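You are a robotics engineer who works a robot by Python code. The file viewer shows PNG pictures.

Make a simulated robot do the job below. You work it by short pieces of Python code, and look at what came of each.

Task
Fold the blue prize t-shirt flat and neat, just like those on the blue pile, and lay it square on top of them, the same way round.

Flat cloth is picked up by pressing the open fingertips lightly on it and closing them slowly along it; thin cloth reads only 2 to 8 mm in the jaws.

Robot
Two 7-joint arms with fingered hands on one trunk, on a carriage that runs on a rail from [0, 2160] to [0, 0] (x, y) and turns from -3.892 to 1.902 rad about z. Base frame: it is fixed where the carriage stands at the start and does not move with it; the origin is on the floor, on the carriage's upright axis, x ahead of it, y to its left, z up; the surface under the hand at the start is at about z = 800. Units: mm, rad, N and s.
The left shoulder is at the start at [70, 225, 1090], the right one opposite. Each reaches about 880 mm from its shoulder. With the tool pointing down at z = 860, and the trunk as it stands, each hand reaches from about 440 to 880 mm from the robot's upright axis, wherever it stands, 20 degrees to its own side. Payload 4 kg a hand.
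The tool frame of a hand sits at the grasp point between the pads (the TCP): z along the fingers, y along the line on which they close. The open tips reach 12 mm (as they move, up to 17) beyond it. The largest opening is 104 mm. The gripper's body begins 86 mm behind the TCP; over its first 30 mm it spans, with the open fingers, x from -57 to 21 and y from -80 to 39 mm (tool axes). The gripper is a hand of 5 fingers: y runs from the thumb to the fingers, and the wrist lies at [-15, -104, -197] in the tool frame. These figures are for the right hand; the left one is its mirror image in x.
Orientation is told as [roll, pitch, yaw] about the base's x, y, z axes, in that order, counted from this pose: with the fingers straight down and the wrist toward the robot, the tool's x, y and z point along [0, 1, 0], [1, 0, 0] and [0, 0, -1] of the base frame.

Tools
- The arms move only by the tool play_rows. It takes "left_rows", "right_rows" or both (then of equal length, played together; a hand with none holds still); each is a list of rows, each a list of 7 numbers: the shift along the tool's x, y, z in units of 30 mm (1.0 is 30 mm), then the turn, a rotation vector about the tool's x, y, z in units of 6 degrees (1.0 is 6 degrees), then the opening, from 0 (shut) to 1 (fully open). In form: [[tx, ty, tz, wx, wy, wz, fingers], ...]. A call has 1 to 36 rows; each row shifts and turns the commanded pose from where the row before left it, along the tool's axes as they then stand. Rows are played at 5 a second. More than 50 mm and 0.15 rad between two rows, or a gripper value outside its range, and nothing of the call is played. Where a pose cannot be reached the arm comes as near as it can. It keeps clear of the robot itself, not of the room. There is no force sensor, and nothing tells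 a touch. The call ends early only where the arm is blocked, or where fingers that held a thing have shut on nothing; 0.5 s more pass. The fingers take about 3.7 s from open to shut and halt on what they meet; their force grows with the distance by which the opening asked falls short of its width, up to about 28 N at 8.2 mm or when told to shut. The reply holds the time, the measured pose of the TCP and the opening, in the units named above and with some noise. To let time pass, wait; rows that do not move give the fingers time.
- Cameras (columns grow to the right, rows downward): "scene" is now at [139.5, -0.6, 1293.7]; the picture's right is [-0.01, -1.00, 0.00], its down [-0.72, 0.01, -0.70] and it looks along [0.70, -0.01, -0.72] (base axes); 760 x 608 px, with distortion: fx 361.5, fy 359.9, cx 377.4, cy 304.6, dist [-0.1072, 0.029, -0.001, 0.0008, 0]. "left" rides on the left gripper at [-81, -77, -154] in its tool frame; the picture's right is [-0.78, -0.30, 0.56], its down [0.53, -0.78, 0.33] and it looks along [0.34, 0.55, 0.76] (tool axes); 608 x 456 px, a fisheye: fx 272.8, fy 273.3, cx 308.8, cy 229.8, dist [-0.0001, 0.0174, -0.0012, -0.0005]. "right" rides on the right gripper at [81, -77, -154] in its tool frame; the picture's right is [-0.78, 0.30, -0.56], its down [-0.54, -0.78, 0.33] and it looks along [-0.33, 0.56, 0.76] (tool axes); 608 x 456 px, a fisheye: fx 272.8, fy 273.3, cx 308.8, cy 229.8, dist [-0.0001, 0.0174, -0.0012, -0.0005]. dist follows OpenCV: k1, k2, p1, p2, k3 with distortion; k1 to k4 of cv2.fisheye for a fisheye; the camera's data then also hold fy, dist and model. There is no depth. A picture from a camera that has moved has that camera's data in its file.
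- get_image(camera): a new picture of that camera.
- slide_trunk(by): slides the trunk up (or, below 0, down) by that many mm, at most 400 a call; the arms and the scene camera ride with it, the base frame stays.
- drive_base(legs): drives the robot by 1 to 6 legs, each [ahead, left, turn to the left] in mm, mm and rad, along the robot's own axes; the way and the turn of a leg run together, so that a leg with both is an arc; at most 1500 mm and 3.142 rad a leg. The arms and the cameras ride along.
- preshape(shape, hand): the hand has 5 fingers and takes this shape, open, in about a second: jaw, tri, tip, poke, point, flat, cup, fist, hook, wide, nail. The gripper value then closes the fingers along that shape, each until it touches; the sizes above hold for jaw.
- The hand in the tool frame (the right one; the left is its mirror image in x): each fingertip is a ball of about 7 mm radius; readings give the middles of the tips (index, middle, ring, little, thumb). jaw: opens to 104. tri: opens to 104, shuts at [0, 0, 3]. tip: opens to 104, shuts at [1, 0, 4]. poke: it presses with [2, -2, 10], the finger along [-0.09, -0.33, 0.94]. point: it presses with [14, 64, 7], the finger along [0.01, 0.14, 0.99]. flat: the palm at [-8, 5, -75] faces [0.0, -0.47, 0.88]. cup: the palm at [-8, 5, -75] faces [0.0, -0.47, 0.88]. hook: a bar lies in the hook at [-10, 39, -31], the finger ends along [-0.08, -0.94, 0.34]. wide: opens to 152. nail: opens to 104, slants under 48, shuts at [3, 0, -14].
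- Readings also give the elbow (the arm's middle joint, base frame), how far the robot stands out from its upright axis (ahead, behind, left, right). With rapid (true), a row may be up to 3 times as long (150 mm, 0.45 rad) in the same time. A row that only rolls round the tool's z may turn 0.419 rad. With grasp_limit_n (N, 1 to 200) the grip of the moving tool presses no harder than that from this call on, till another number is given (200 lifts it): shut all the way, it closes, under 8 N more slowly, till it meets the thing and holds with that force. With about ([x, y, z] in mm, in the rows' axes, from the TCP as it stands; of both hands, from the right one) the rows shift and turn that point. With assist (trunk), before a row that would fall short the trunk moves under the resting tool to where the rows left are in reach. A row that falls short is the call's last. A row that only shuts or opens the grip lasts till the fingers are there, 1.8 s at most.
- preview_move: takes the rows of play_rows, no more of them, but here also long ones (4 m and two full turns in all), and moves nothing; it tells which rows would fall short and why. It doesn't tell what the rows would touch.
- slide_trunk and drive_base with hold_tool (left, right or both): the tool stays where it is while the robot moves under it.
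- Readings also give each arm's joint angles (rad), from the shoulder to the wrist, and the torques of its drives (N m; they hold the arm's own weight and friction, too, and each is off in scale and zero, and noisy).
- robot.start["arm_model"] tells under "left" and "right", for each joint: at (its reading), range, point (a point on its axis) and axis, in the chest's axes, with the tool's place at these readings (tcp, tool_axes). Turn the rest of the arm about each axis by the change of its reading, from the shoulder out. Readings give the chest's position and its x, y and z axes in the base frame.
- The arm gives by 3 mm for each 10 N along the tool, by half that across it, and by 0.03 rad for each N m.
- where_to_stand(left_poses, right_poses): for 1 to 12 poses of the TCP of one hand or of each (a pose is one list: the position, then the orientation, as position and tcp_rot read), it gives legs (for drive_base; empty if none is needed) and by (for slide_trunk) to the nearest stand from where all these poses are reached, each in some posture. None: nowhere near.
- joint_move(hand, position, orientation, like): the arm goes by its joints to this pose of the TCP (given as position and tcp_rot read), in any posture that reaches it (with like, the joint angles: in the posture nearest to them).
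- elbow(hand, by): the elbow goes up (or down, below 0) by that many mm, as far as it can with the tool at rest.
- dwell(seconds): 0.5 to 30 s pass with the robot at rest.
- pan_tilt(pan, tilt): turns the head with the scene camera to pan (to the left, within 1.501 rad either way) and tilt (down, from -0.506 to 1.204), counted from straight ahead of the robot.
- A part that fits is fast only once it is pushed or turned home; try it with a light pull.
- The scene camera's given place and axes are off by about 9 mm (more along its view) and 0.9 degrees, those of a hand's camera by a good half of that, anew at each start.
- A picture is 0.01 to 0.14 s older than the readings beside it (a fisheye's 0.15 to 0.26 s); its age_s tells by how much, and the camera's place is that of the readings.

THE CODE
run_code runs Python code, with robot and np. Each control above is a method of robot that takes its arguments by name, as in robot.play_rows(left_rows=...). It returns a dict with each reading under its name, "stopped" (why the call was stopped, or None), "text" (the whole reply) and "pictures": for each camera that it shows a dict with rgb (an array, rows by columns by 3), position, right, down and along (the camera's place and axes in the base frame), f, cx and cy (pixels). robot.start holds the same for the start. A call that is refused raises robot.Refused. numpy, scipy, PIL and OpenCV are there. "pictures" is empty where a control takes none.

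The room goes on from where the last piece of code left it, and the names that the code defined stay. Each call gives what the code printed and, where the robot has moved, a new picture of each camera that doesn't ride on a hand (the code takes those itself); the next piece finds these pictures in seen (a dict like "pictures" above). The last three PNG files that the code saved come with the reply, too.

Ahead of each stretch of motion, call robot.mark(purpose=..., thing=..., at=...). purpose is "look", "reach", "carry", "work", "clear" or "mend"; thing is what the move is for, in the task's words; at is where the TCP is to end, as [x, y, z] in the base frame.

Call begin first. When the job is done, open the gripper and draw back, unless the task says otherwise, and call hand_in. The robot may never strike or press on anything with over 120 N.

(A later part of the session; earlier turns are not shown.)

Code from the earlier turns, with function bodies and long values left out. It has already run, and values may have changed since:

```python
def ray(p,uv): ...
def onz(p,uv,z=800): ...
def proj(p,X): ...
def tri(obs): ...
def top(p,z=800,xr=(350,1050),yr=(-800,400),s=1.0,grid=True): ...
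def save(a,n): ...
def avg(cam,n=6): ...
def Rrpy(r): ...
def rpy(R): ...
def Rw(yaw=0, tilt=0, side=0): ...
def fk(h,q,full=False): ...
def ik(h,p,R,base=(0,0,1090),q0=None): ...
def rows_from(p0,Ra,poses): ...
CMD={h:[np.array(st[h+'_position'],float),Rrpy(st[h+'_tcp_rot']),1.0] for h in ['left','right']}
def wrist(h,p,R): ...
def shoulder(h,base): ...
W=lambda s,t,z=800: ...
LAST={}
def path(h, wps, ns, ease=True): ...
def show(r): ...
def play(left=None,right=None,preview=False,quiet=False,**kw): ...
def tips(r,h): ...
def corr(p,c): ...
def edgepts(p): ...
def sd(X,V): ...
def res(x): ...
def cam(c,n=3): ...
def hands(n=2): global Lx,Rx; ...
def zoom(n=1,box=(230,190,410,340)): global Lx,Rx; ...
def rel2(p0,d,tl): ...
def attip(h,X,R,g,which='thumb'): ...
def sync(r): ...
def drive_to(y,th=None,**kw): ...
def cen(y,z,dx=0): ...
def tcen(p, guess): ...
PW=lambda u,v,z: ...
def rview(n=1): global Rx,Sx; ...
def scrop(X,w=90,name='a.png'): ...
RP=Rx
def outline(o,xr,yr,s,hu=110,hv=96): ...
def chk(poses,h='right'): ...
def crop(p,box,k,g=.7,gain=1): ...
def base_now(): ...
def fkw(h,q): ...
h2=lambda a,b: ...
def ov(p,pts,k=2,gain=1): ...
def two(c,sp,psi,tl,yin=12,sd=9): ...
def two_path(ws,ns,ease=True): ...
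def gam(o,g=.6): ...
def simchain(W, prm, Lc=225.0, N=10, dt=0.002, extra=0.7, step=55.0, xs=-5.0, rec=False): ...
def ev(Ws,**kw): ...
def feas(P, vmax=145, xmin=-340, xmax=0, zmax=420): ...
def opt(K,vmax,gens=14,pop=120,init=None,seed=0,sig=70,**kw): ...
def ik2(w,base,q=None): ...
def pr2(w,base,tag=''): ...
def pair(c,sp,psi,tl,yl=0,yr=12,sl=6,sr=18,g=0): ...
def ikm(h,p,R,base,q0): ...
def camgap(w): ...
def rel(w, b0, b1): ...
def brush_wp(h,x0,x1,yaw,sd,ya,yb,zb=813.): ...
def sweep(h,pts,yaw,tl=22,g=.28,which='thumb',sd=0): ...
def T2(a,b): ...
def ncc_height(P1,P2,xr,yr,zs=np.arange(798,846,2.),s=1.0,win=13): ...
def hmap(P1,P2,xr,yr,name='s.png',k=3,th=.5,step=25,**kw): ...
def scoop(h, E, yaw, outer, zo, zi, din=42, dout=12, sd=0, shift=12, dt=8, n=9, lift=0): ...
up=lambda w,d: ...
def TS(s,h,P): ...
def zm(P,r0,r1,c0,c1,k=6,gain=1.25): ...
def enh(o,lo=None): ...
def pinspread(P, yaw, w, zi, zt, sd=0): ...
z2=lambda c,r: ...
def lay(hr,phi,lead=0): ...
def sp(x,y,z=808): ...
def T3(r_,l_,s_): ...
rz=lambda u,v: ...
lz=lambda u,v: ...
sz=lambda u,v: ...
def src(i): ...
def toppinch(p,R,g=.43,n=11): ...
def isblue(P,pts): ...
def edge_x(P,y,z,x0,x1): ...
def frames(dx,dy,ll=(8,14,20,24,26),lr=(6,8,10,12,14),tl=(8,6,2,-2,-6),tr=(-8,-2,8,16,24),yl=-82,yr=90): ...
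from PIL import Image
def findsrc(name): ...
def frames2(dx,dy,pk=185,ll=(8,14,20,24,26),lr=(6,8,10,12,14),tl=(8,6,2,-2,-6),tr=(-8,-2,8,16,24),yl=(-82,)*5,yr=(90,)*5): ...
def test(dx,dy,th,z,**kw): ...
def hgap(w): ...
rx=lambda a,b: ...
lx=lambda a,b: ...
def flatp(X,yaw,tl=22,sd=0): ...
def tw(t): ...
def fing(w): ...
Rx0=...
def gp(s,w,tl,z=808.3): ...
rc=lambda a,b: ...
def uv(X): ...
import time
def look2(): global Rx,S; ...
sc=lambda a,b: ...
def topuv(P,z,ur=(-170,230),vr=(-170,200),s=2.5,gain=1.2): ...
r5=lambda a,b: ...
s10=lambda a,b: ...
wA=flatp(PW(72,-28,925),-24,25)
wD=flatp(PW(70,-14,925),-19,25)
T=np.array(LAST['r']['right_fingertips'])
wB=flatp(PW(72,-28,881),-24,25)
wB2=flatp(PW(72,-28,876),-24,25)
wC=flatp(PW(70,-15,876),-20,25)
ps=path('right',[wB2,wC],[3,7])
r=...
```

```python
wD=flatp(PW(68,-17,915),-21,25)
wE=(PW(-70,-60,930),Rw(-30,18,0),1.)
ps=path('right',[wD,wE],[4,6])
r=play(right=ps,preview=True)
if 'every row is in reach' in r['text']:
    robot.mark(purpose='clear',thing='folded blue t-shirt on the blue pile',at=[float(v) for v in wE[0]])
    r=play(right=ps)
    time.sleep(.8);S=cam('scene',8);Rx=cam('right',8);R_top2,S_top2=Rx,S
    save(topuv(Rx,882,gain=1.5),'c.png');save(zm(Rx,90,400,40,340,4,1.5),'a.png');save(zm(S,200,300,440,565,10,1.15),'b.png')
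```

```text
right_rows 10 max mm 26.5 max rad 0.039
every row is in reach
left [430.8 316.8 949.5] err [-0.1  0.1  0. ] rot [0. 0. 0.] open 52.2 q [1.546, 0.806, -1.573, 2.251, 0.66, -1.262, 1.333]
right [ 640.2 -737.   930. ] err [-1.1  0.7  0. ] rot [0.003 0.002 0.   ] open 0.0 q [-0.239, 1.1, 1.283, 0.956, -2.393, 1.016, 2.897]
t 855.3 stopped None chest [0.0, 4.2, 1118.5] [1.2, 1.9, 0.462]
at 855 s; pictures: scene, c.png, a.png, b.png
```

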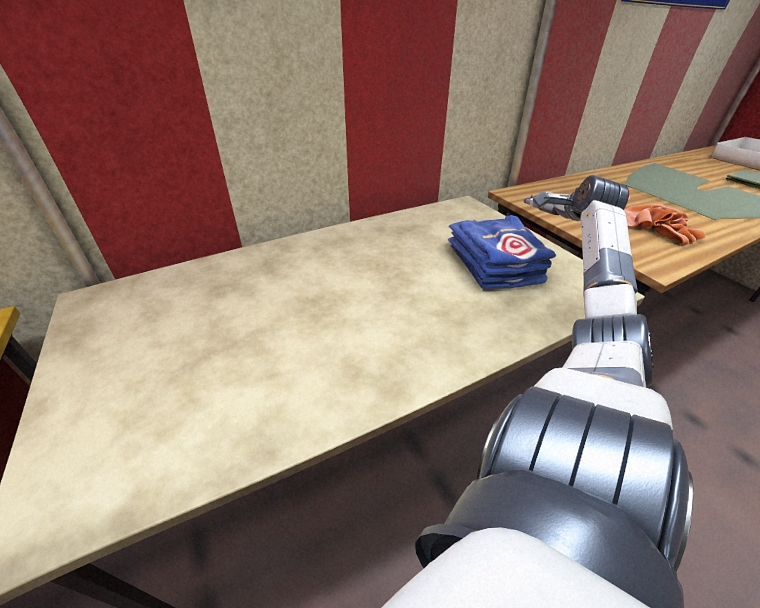

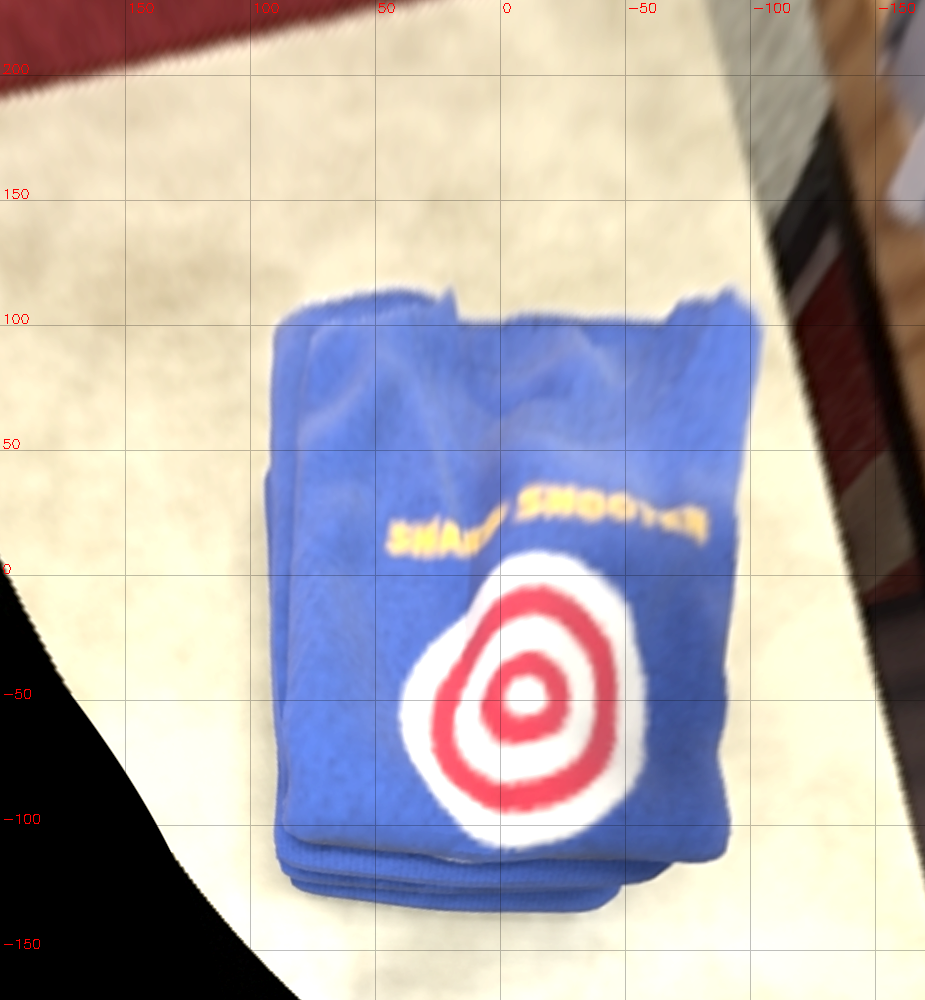

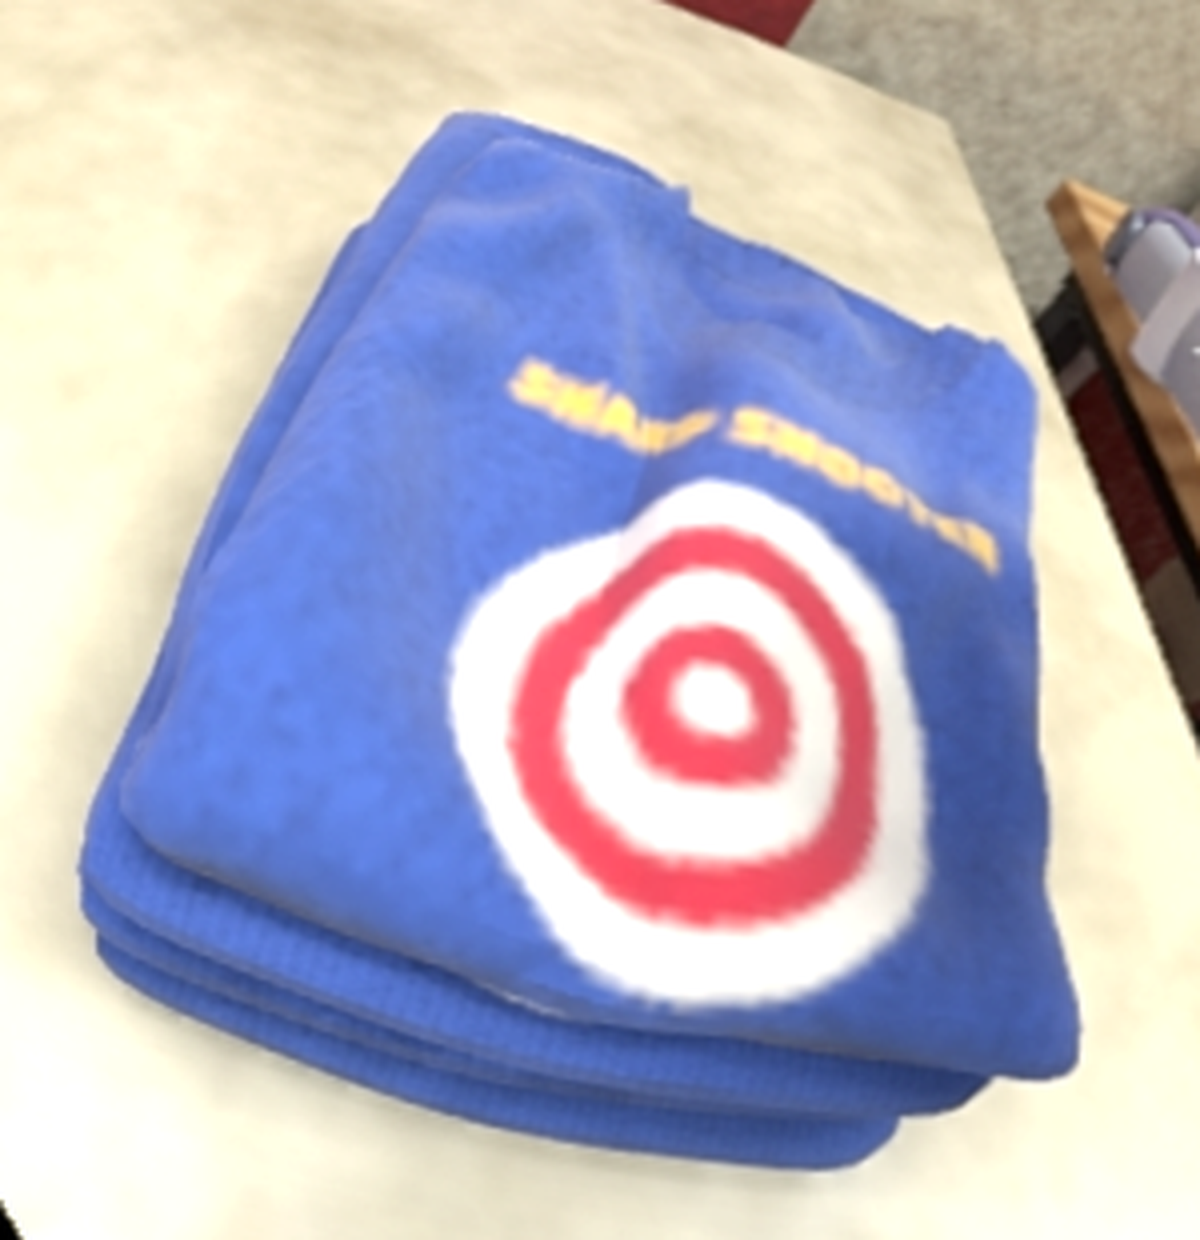

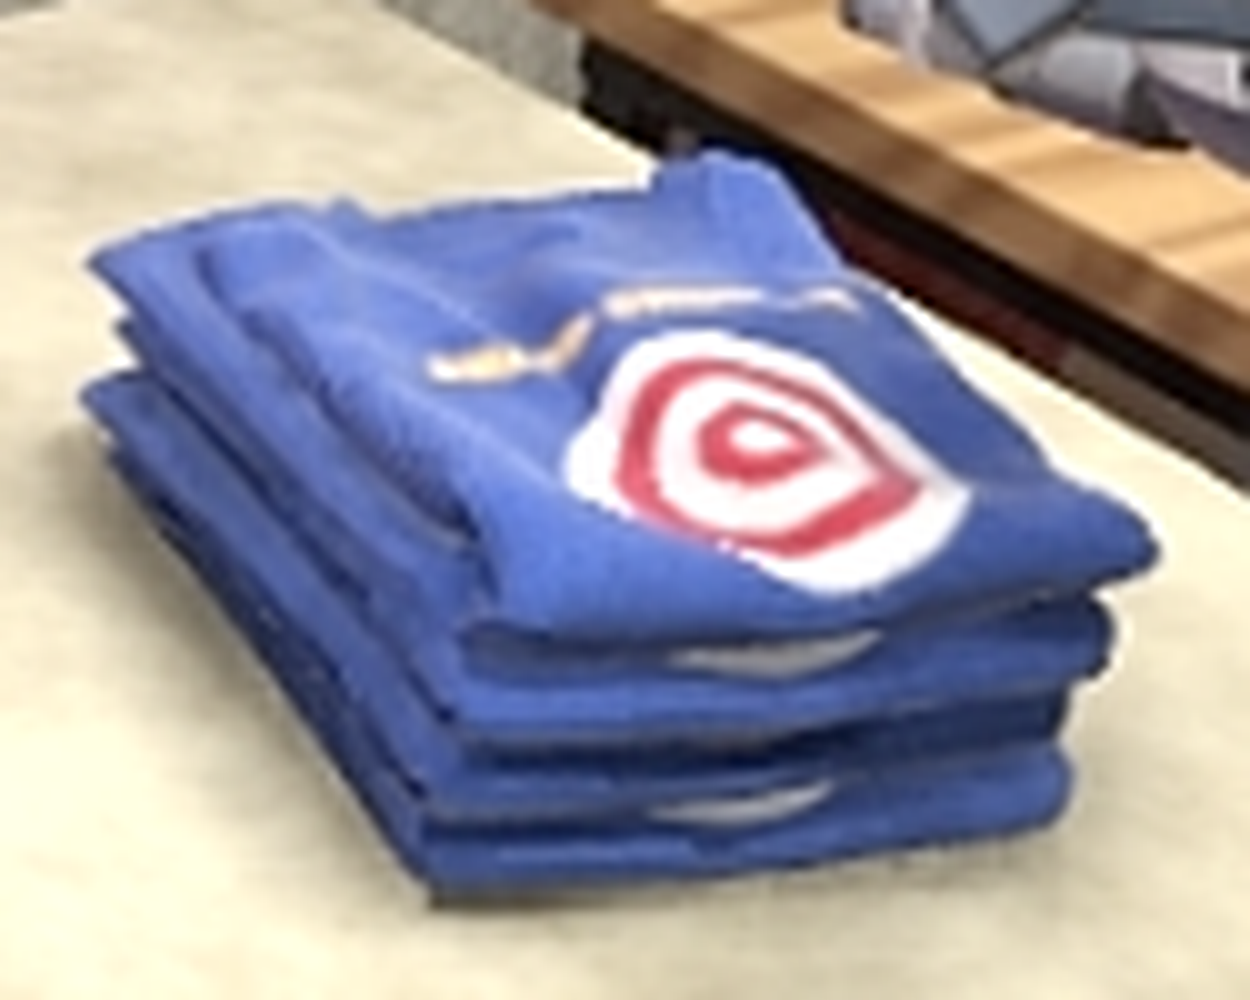

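```python
r4=lambda a,b:(40+(a+.5)/4-.5,90+(b+.5)/4-.5)
for nm,r_,s_ in [('bull',r4(712,698),s10(760,437)),('S',r4(525,380),s10(443,368)),('A',r4(645,440),s10(535,368)),('gap',r4(720,420),s10(598,310)),('R',r4(985,548),s10(845,303)),
  ('TLlow',r4(455,115),s10(87,262)),('TLtop',r4(497,143),s10(200,250)),('neckL',r4(685,188),s10(348,201)),('neckR',r4(940,330),s10(652,178)),('TR1',r4(997,343),s10(715,152)),('TR',r4(1033,390),s10(775,170)),('BR',r4(1078,1055),s10(1158,552)),('BL',r4(125,800),s10(465,630)),('pBL',r4(82,868),s10(445,715))]:
    X,e=T3(r_,None,s_);print(nm,uv(X),(X[2]-856).round(),e)
```

```text
bull [-57.4  -4.4] 40.0 [0.6 0.6]
S [16.3 43.1] 26.0 [0.8 0.8]
A [20.2 11.9] 19.0 [1.4 1.4]
gap [14.6  0.5] 38.0 [1.2 1.2]
R [  9.  -71.3] 36.0 [0.1 0.1]
TLlow [131.   93.8] 5.0 [0.2 0.2]
TLtop [99.9 75.1] 22.0 [0.1 0.1]
neckL [119.9  19.5] 22.0 [0. 0.]
neckR [ 98.1 -65.2] 31.0 [0.6 0.6]
TR1 [ 88.9 -77.9] 42.0 [0.9 0.9]
TR [ 75.6 -89.7] 41.0 [1. 1.]
BR [-109.3  -89.9] 27.0 [0. 0.]
BL [-94.3  90. ] 18.0 [3.6 3.6]
pBL [-102.5   96.7] 0.0 [2.8 2.8]
at 855 s; pictures: none, as the robot has not moved
```

```python
names=[k for k,v in list(globals().items()) if isinstance(v,dict) and 'rgb' in v]
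print(names)
import os;print(sorted(os.listdir('.'))[:80])
for k in names[-40:]:
    v=globals()[k];print(k,v['rgb'].shape,np.round(v['position']))
```

```text
['S', 'Lc', 'S2', 'Rc1', 'S3', 'Lc2', 'Rc2', 'Lx', 'Rx', 'Sc', 'Sx', 'PS1', 'PR1', 'PL1', 'PS2', 'PL2', 'PS3', 'PS4', 'PS0', 'PS00', 'RP', 'RB1', 'Lm', 'Rm', 'Lold', 'S_far', 'P_', 'S_sl', 'S_h', 'Rx0', 'R_top1', 'S_top1', 'R_top2', 'S_top2']
['.link', '.mark', '.new', '.shown', 'a.png', 'b.png', 'c.png', 'now.json', 'pics', 'printed.txt', 's.png']
S (608, 760, 3) [ 138.  -16. 1340.]
Lc (456, 608, 3) [ 531.   66. 1244.]
S2 (608, 760, 3) [ 121.  -66. 1308.]
Rc1 (456, 608, 3) [ 558. -151. 1154.]
S3 (608, 760, 3) [ 140.    0. 1294.]
Lc2 (456, 608, 3) [ 630.  112. 1024.]
Rc2 (456, 608, 3) [ 588. -151. 1024.]
Lx (456, 608, 3) [ 328.  210. 1074.]
Rx (456, 608, 3) [ 576. -608. 1051.]
Sc (608, 760, 3) [ 147.    6. 1300.]
Sx (608, 760, 3) [ 141.  -33. 1293.]
PS1 (608, 760, 3) [ 136.  -54. 1297.]
PR1 (456, 608, 3) [ 499. -287.  980.]
PL1 (456, 608, 3) [ 624. -135.  971.]
PS2 (608, 760, 3) [ 136.  -55. 1297.]
PL2 (456, 608, 3) [ 661.   46. 1079.]
PS3 (608, 760, 3) [ 137.  223. 1297.]
PS4 (608, 760, 3) [ 137.  224. 1297.]
PS0 (608, 760, 3) [ 129.  -66. 1315.]
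PS00 (608, 760, 3) [ 147.    5. 1300.]
RP (456, 608, 3) [ 584. -483. 1242.]
RB1 (456, 608, 3) [ 470.   -5. 1098.]
Lm (456, 608, 3) [ 612.  156. 1092.]
Rm (456, 608, 3) [ 515.  145. 1102.]
Lold (456, 608, 3) [ 638. -169.  968.]
S_far (608, 760, 3) [ 150.   12. 1391.]
P_ (456, 608, 3) [ 500. -216. 1009.]
S_sl (608, 760, 3) [ 147.    3. 1327.]
S_h (608, 760, 3) [ 147.    3. 1328.]
Rx0 (456, 608, 3) [ 739. -344.  995.]
R_top1 (456, 608, 3) [ 579. -609. 1104.]
S_top1 (608, 760, 3) [ 138.  -16. 1340.]
R_top2 (456, 608, 3) [ 576. -608. 1051.]
S_top2 (608, 760, 3) [ 138.  -16. 1340.]
at 855 s; pictures: none, as the robot has not moved
```

```python
ims=[top(globals()[k],805,(420,1150),(-450,350),0.8) for k in ('S_far','S_sl','S_h','PS0')]
save(np.vstack([np.hstack(ims[:2]),np.hstack(ims[2:])]),'a.png')
save(np.array(Image.fromarray(RP['rgb']).resize((1216,912),Image.BICUBIC)),'b.png')
save(np.array(Image.fromarray(Rx0['rgb']).resize((1216,912),Image.BICUBIC)),'c.png')
```

```text
at 855 s; pictures: a.png, b.png, c.png
```

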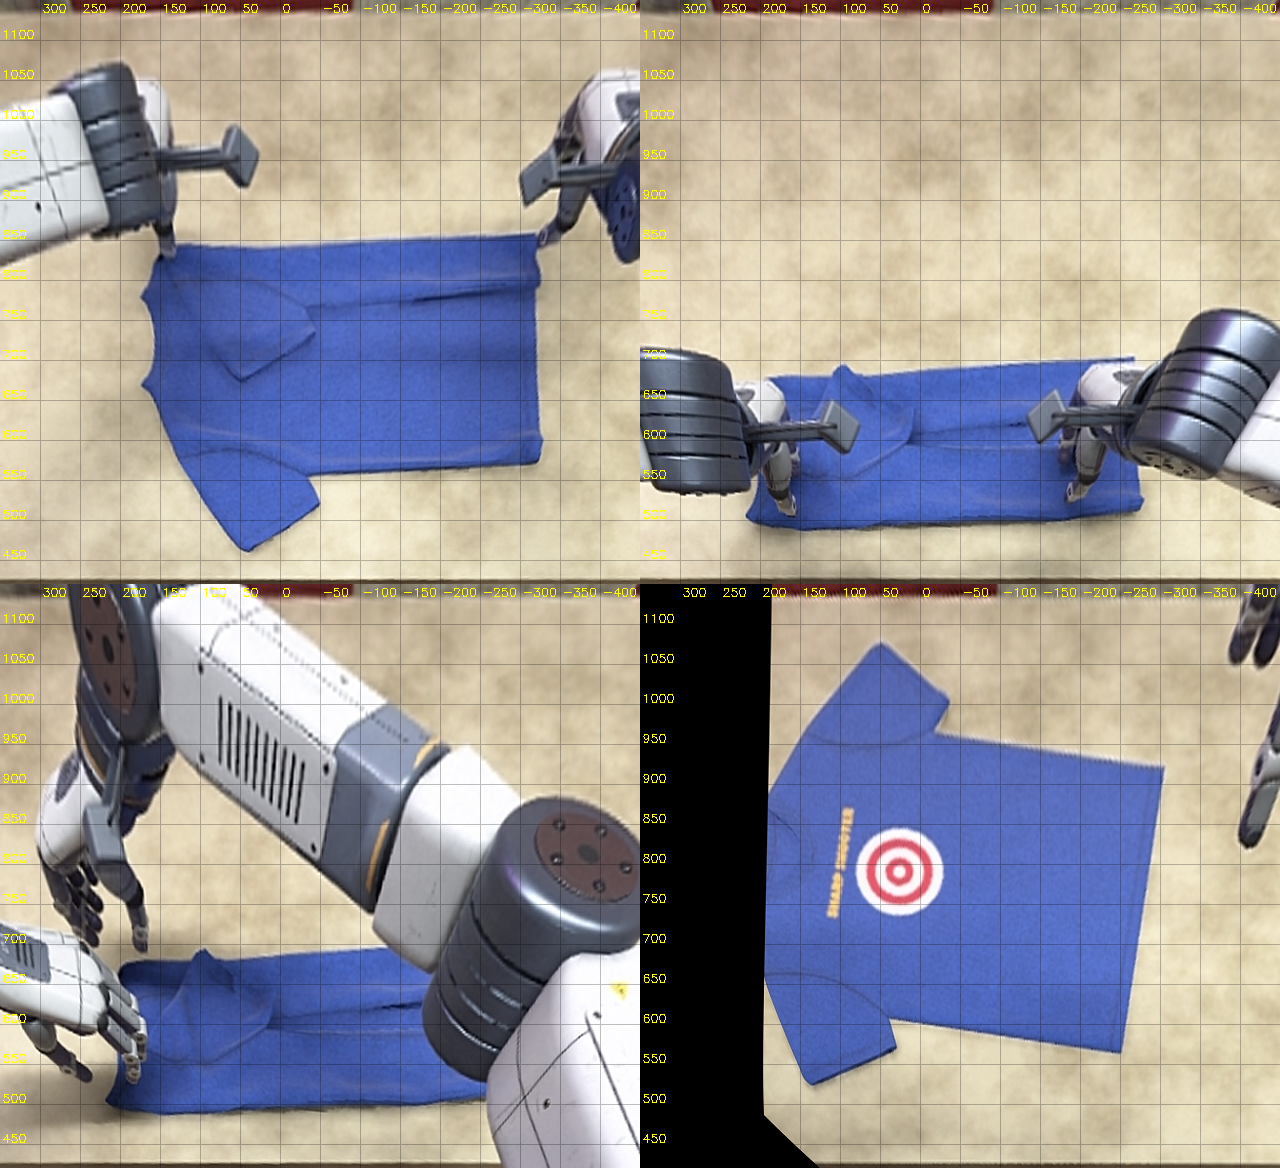

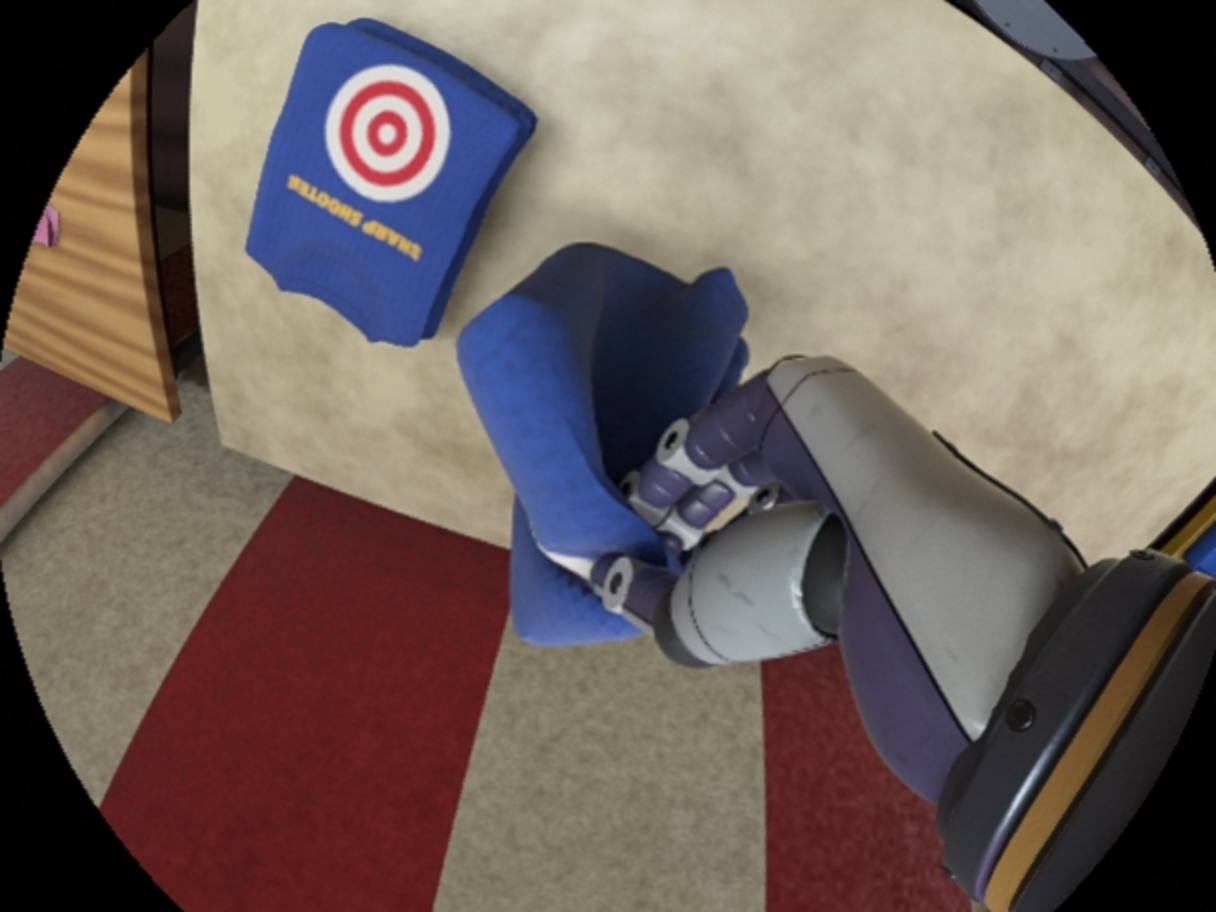

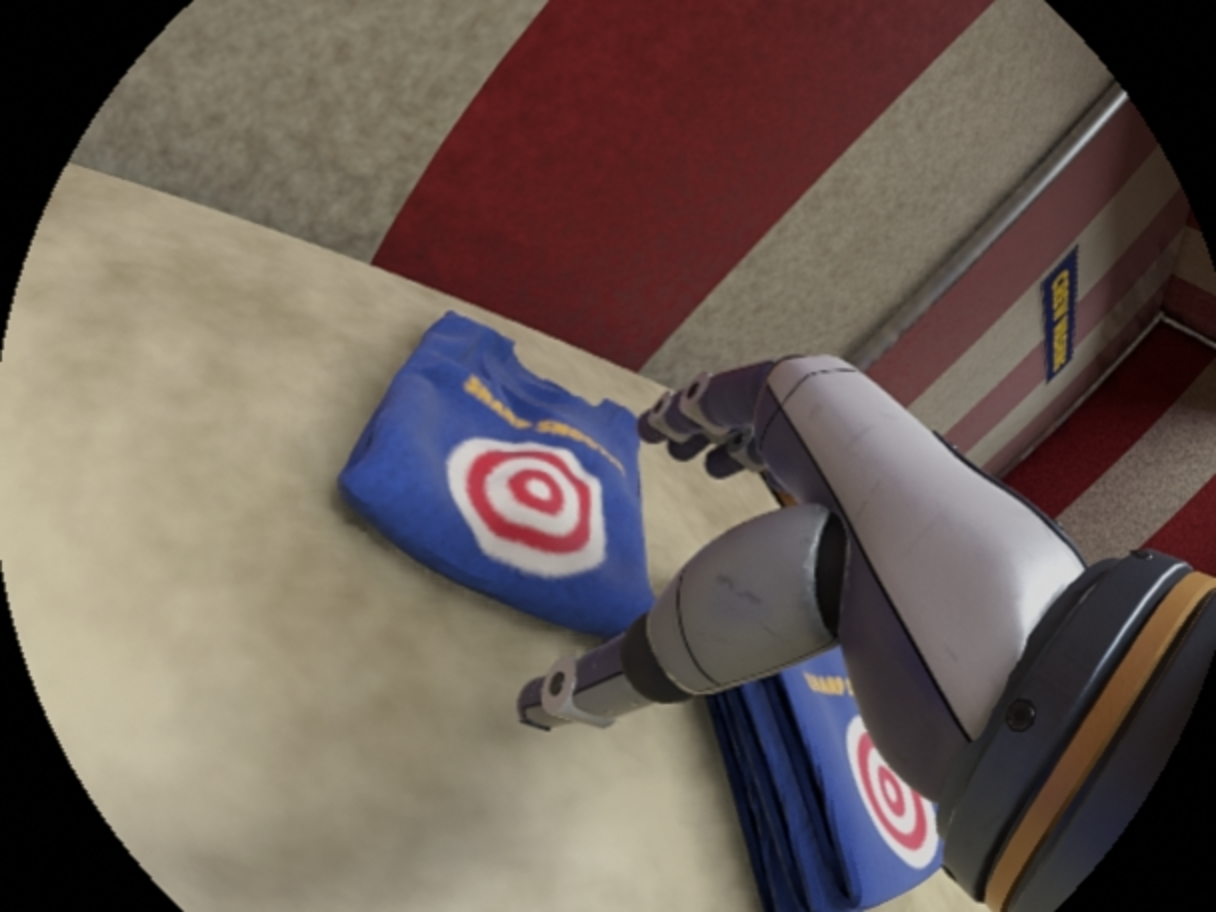

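```python
wA=flatp(PW(58,56,915),-16,23);wB=flatp(PW(58,56,875.5),-16,23);wC=flatp(PW(59,70,875.5),-15,23)
ps=path('right',[wA,wB],[7,6])+[]
r=play(right=ps,preview=True)
if 'every row is in reach' in r['text']:
    robot.mark(purpose='work',thing='smooth the folded blue t-shirt flat on the pile',at=[float(v) for v in wC[0]])
    ps=path('right',[wA,wB,up(wB,[0,0,0]),wC],[7,6,1,6])
    r=play(right=ps,preview=True)
    if 'every row is in reach' in r['text']:
        r=play(right=ps)
        time.sleep(.4);look2();print([(*uv(x).tolist(),round(float(x[2])-856,1)) for x in tips(LAST['r'],'right')],LAST['r']['right_elbow'])
```

```text
right_rows 13 max mm 33.0 max rad 0.042
every row is in reach
right_rows 20 max mm 31.8 max rad 0.04
every row is in reach
left [430.6 316.6 949.7] err [-0.3 -0.1  0.2] rot [0.002 0.    0.001] open 52.2 q [1.548, 0.806, -1.573, 2.251, 0.66, -1.262, 1.333]
right [ 712.7 -608.5  817.3] err [-0.9  0.2  1.1] rot [-0.001 -0.005 -0.005] open 0.0 q [-0.099, 0.85, 0.965, 1.114, -2.267, 0.773, 2.768]
t 859.7 stopped None chest [-0.3, 4.2, 1118.6] [1.2, 1.9, 0.462]
[(47.3, 92.0, 21.5), (58.4, 68.9, 20.6), (48.7, 47.1, 21.8), (22.0, 25.8, 23.8), (3.5, 123.1, 27.7)] [273.0, -408.0, 906.0]
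at 860 s; pictures: scene, b.png, c.png
```

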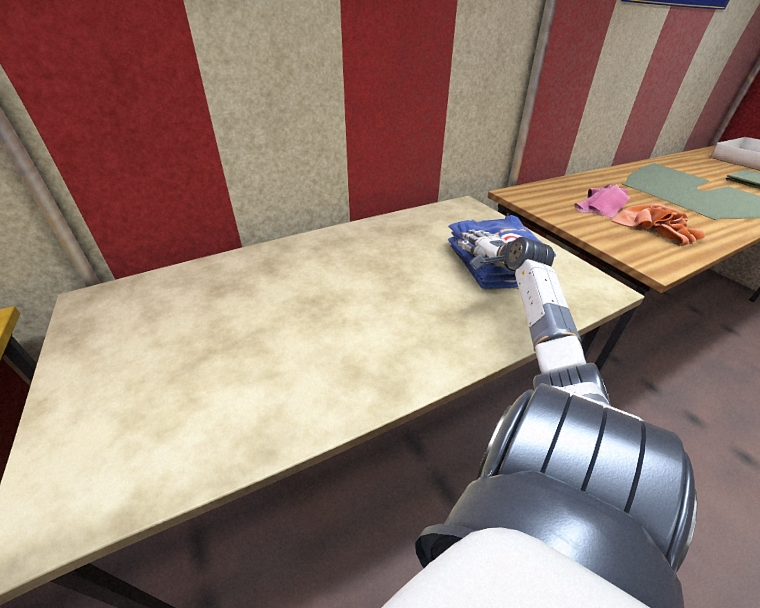

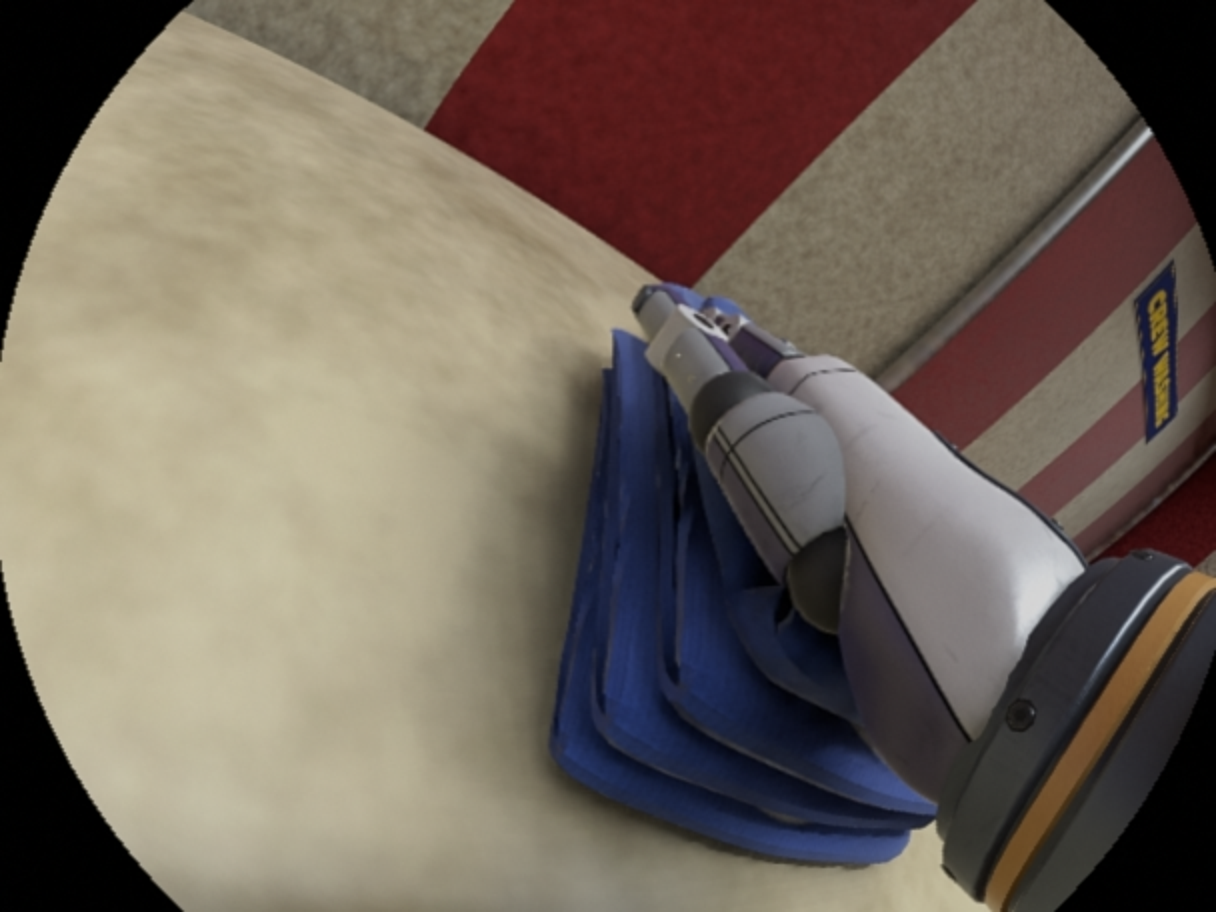

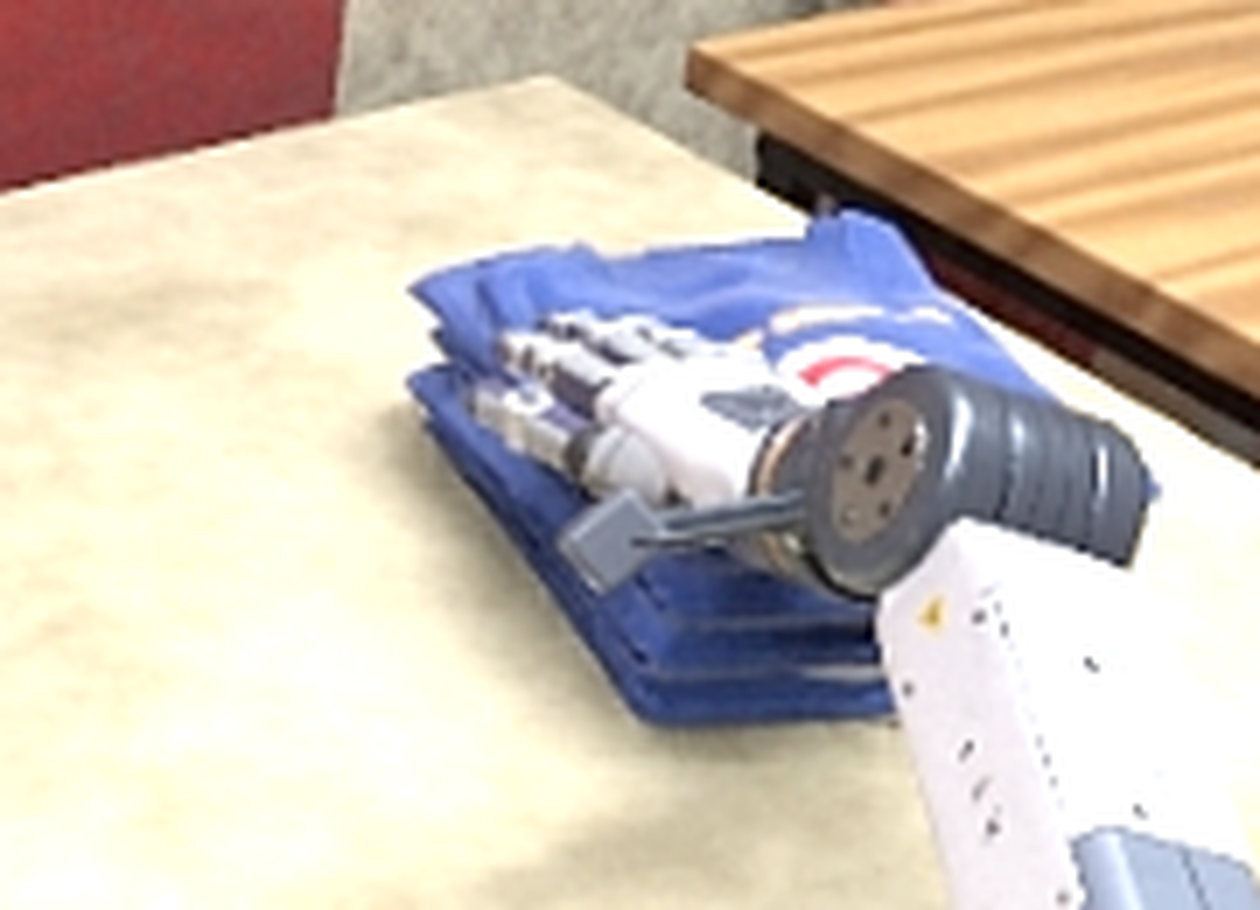

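```python
wD=flatp(PW(57,68,915),-16,23)
wE=(PW(-62,-45,925),Rw(-28,19,0),1.)
ps=path('right',[wD,wE],[4,7])
r=play(right=ps,preview=True)
if 'every row is in reach' in r['text']:
    robot.mark(purpose='clear',thing='folded blue t-shirt on the blue pile',at=[float(v) for v in wE[0]])
    r=play(right=ps)
    time.sleep(.8);S=cam('scene',8);Rx=cam('right',8);R_top3,S_top3=Rx,S
    save(topuv(Rx,882,gain=1.5),'c.png');save(zm(Rx,90,400,60,360,4,1.5),'a.png');save(zm(S,200,300,440,565,10,1.15),'b.png')
```

```text
right_rows 11 max mm 31.9 max rad 0.037
every row is in reach
left [430.8 316.8 949.5] err [-0.1  0.1  0. ] rot [0. 0. 0.] open 52.2 q [1.546, 0.806, -1.573, 2.251, 0.66, -1.262, 1.333]
right [ 651.5 -724.8  925.5] err [-1.1  0.2  0.5] rot [-0.001 -0.001  0.002] open 0.0 q [-0.185, 1.073, 1.251, 0.983, -2.393, 1.004, 2.864]
t 862.5 stopped None chest [0.0, 4.2, 1118.5] [1.2, 1.9, 0.462]
at 862 s; pictures: scene, c.png, a.png, b.png
```

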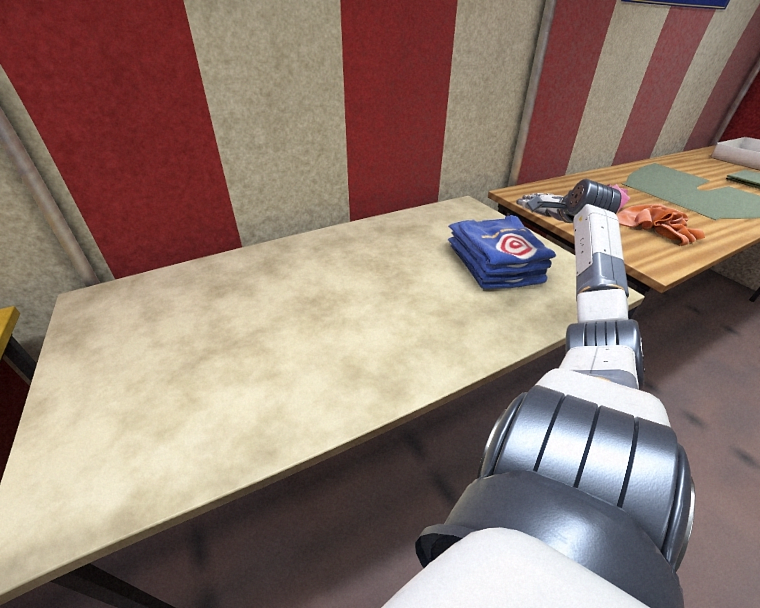

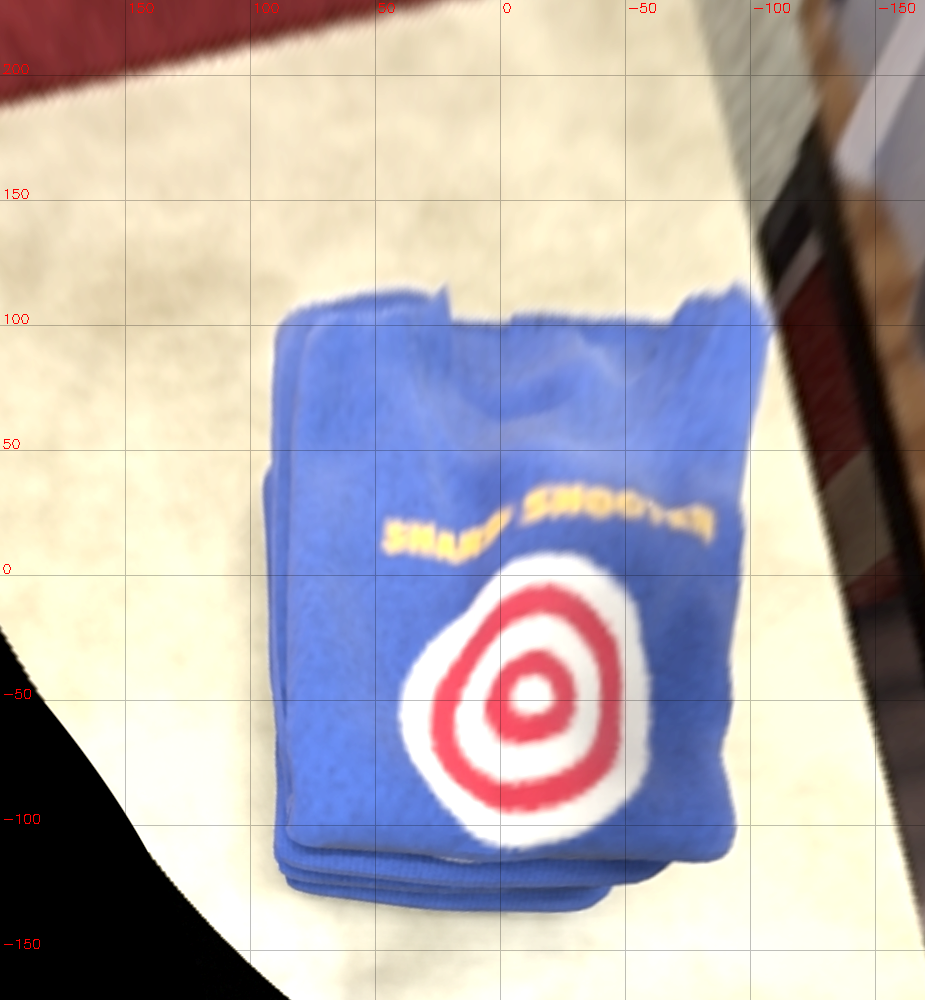

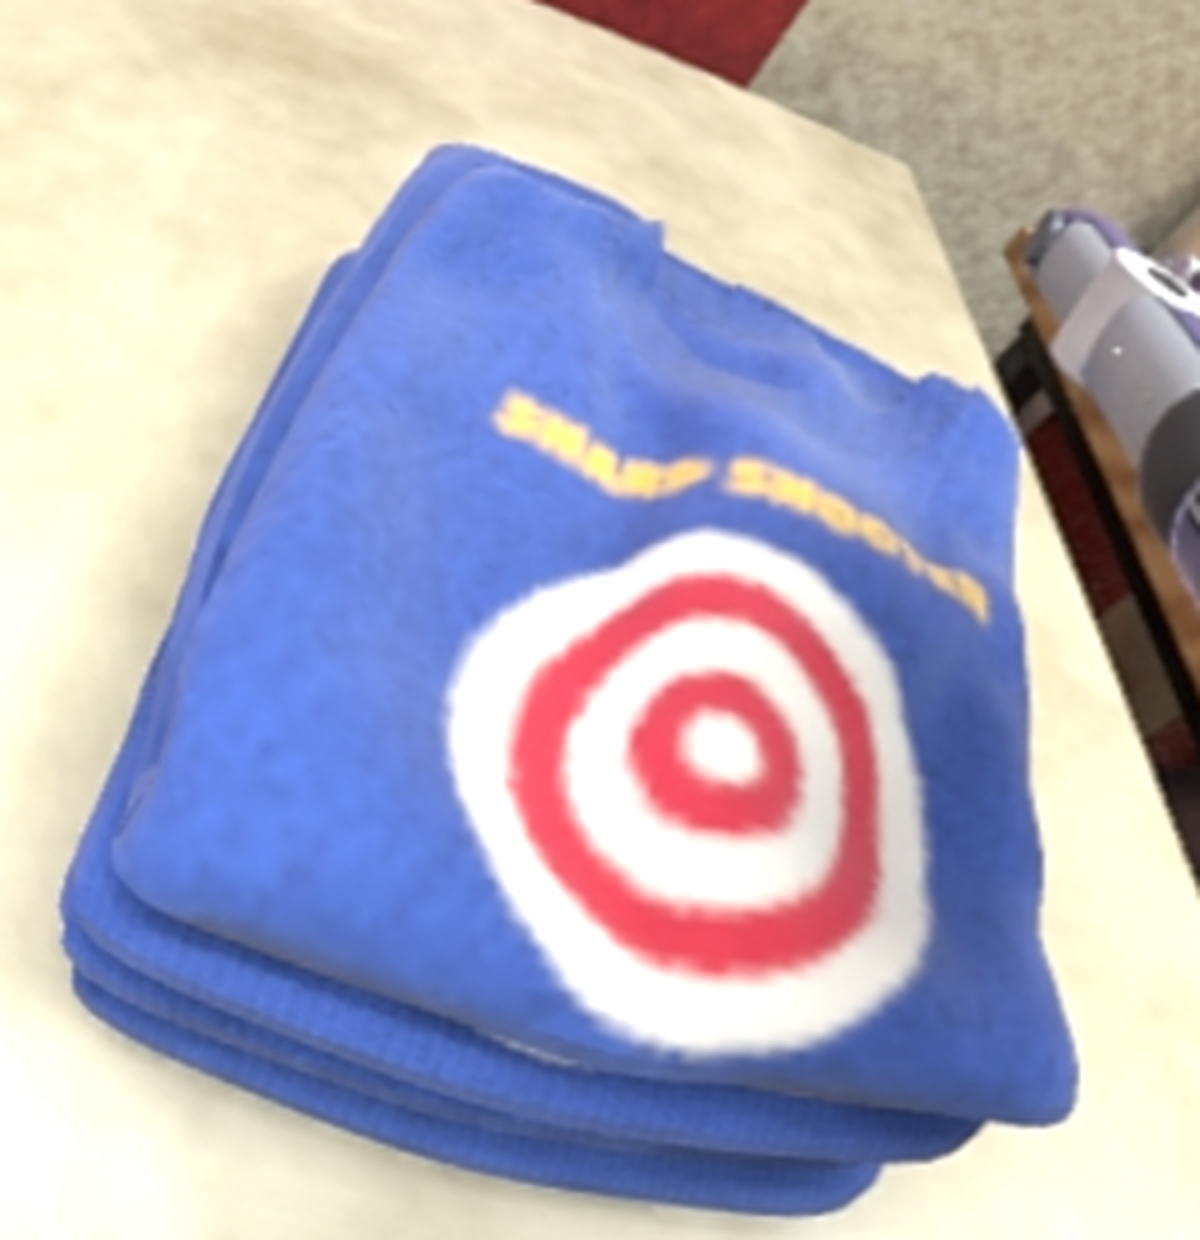

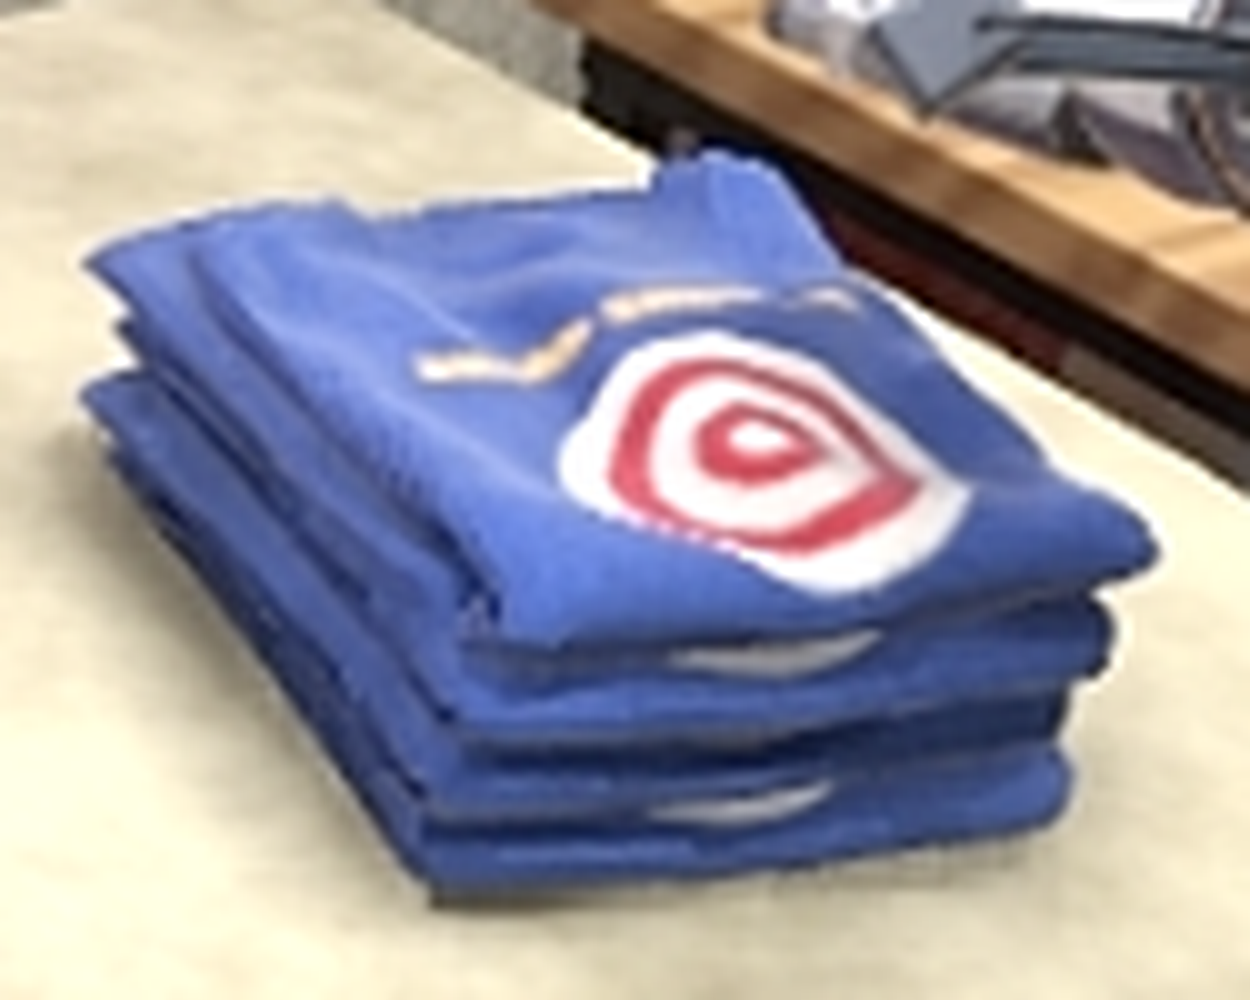

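```python
for yw in (-30,-38,-45):
    wA=flatp(PW(72,-60,915),yw,24);wB=flatp(PW(72,-60,877),yw,24);wC=flatp(PW(78,-68,877),yw,24)
    ps=path('right',[wA,wB,wB,wC],[6,6,1,6]);print(yw)
    r=play(right=ps,preview=True)
    T=np.array(LAST['r']['right_fingertips'])
    X=wC[0]+T@wC[1].T;print([(*uv(x).tolist(),round(x[2]-856)) for x in X],'palm',uv(wC[0]+wC[1]@[-8,5,-75]))
```

```text
-30
right_rows 19 max mm 19.6 max rad 0.017
every row is in reach
[(73.7, -43.7, 21), (78.2, -67.2, 22), (62.2, -86.7, 22), (32.3, -101.2, 23), (39.1, -2.4, 27)] palm [-31.2 -33.6]
-38
right_rows 19 max mm 21.3 max rad 0.035
every row is in reach
[(77.1, -43.3, 21), (78.3, -67.3, 22), (59.8, -84.4, 22), (28.2, -94.5, 23), (48.6, 2.3, 27)] palm [-25.3 -18.7]
-45
right_rows 19 max mm 23.2 max rad 0.056
right hand would fall short: row 5, 6 (row 5: joint 5, 7 at its end (1 is at the shoulder); short by 14.0 mm and 0.052 rad; another posture of the arm reaches the last pose; with assist the robot looks for a place from which the rows are in reach)
[(80.1, -43.4, 21), (78.4, -67.3, 22), (57.9, -82.0, 22), (25.3, -88.3, 23), (57.4, 5.4, 27)] palm [-18.5  -6.5]
at 862 s; pictures: scene
```

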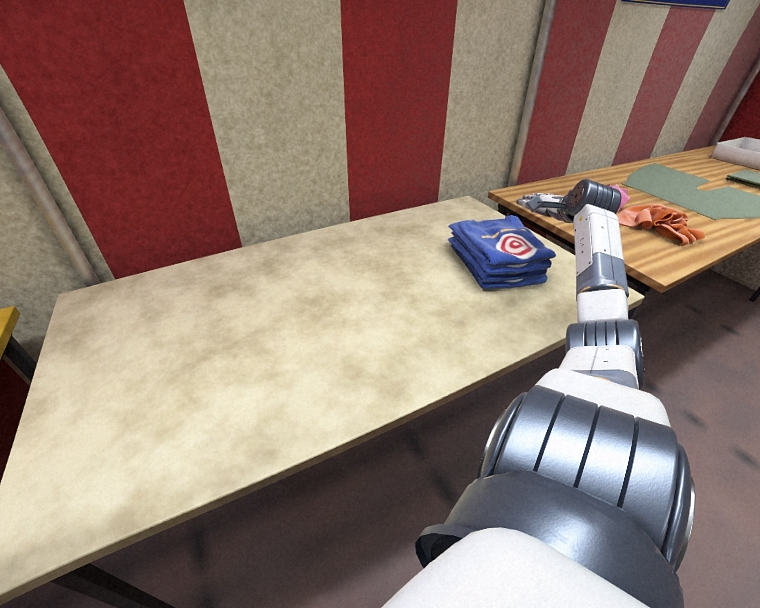

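```python
yw=-30
wA=flatp(PW(70,-62,915),yw,24);wB=flatp(PW(70,-62,876.5),yw,24);wC=flatp(PW(80,-69,876.5),yw,24);wD=flatp(PW(76,-67,920),yw,24)
wE=(PW(-66,-48,928),Rw(-28,19,0),1.)
ps=path('right',[wA,wB,wB,wC,wC,wD,wE],[6,6,1,6,1,4,5])
r=play(right=ps,preview=True)
if 'every row is in reach' in r['text']:
    robot.mark(purpose='work',thing='smooth the folded blue t-shirt flat on the pile',at=[float(v) for v in wC[0]])
    r=play(right=ps)
    time.sleep(.8);S=cam('scene',8);Rx=cam('right',8);R_top4,S_top4=Rx,S
    save(topuv(Rx,882,gain=1.5),'c.png');save(zm(Rx,90,400,60,360,4,1.5),'a.png');save(zm(S,200,300,440,565,10,1.15),'b.png')
```

```text
right_rows 29 max mm 22.2 max rad 0.02
every row is in reach
left [430.7 316.8 949.6] err [-0.2  0.1  0.1] rot [0. 0. 0.] open 52.2 q [1.546, 0.806, -1.573, 2.251, 0.66, -1.262, 1.333]
right [ 646.5 -726.3  929.4] err [-1.5  0.7  1.4] rot [-0.004 -0.004 -0.004] open 0.0 q [-0.204, 1.068, 1.272, 1.002, -2.396, 1.012, 2.873]
t 868.6 stopped None chest [-0.1, 4.2, 1118.5] [1.2, 1.9, 0.462]
at 869 s; pictures: scene, c.png, a.png, b.png
```

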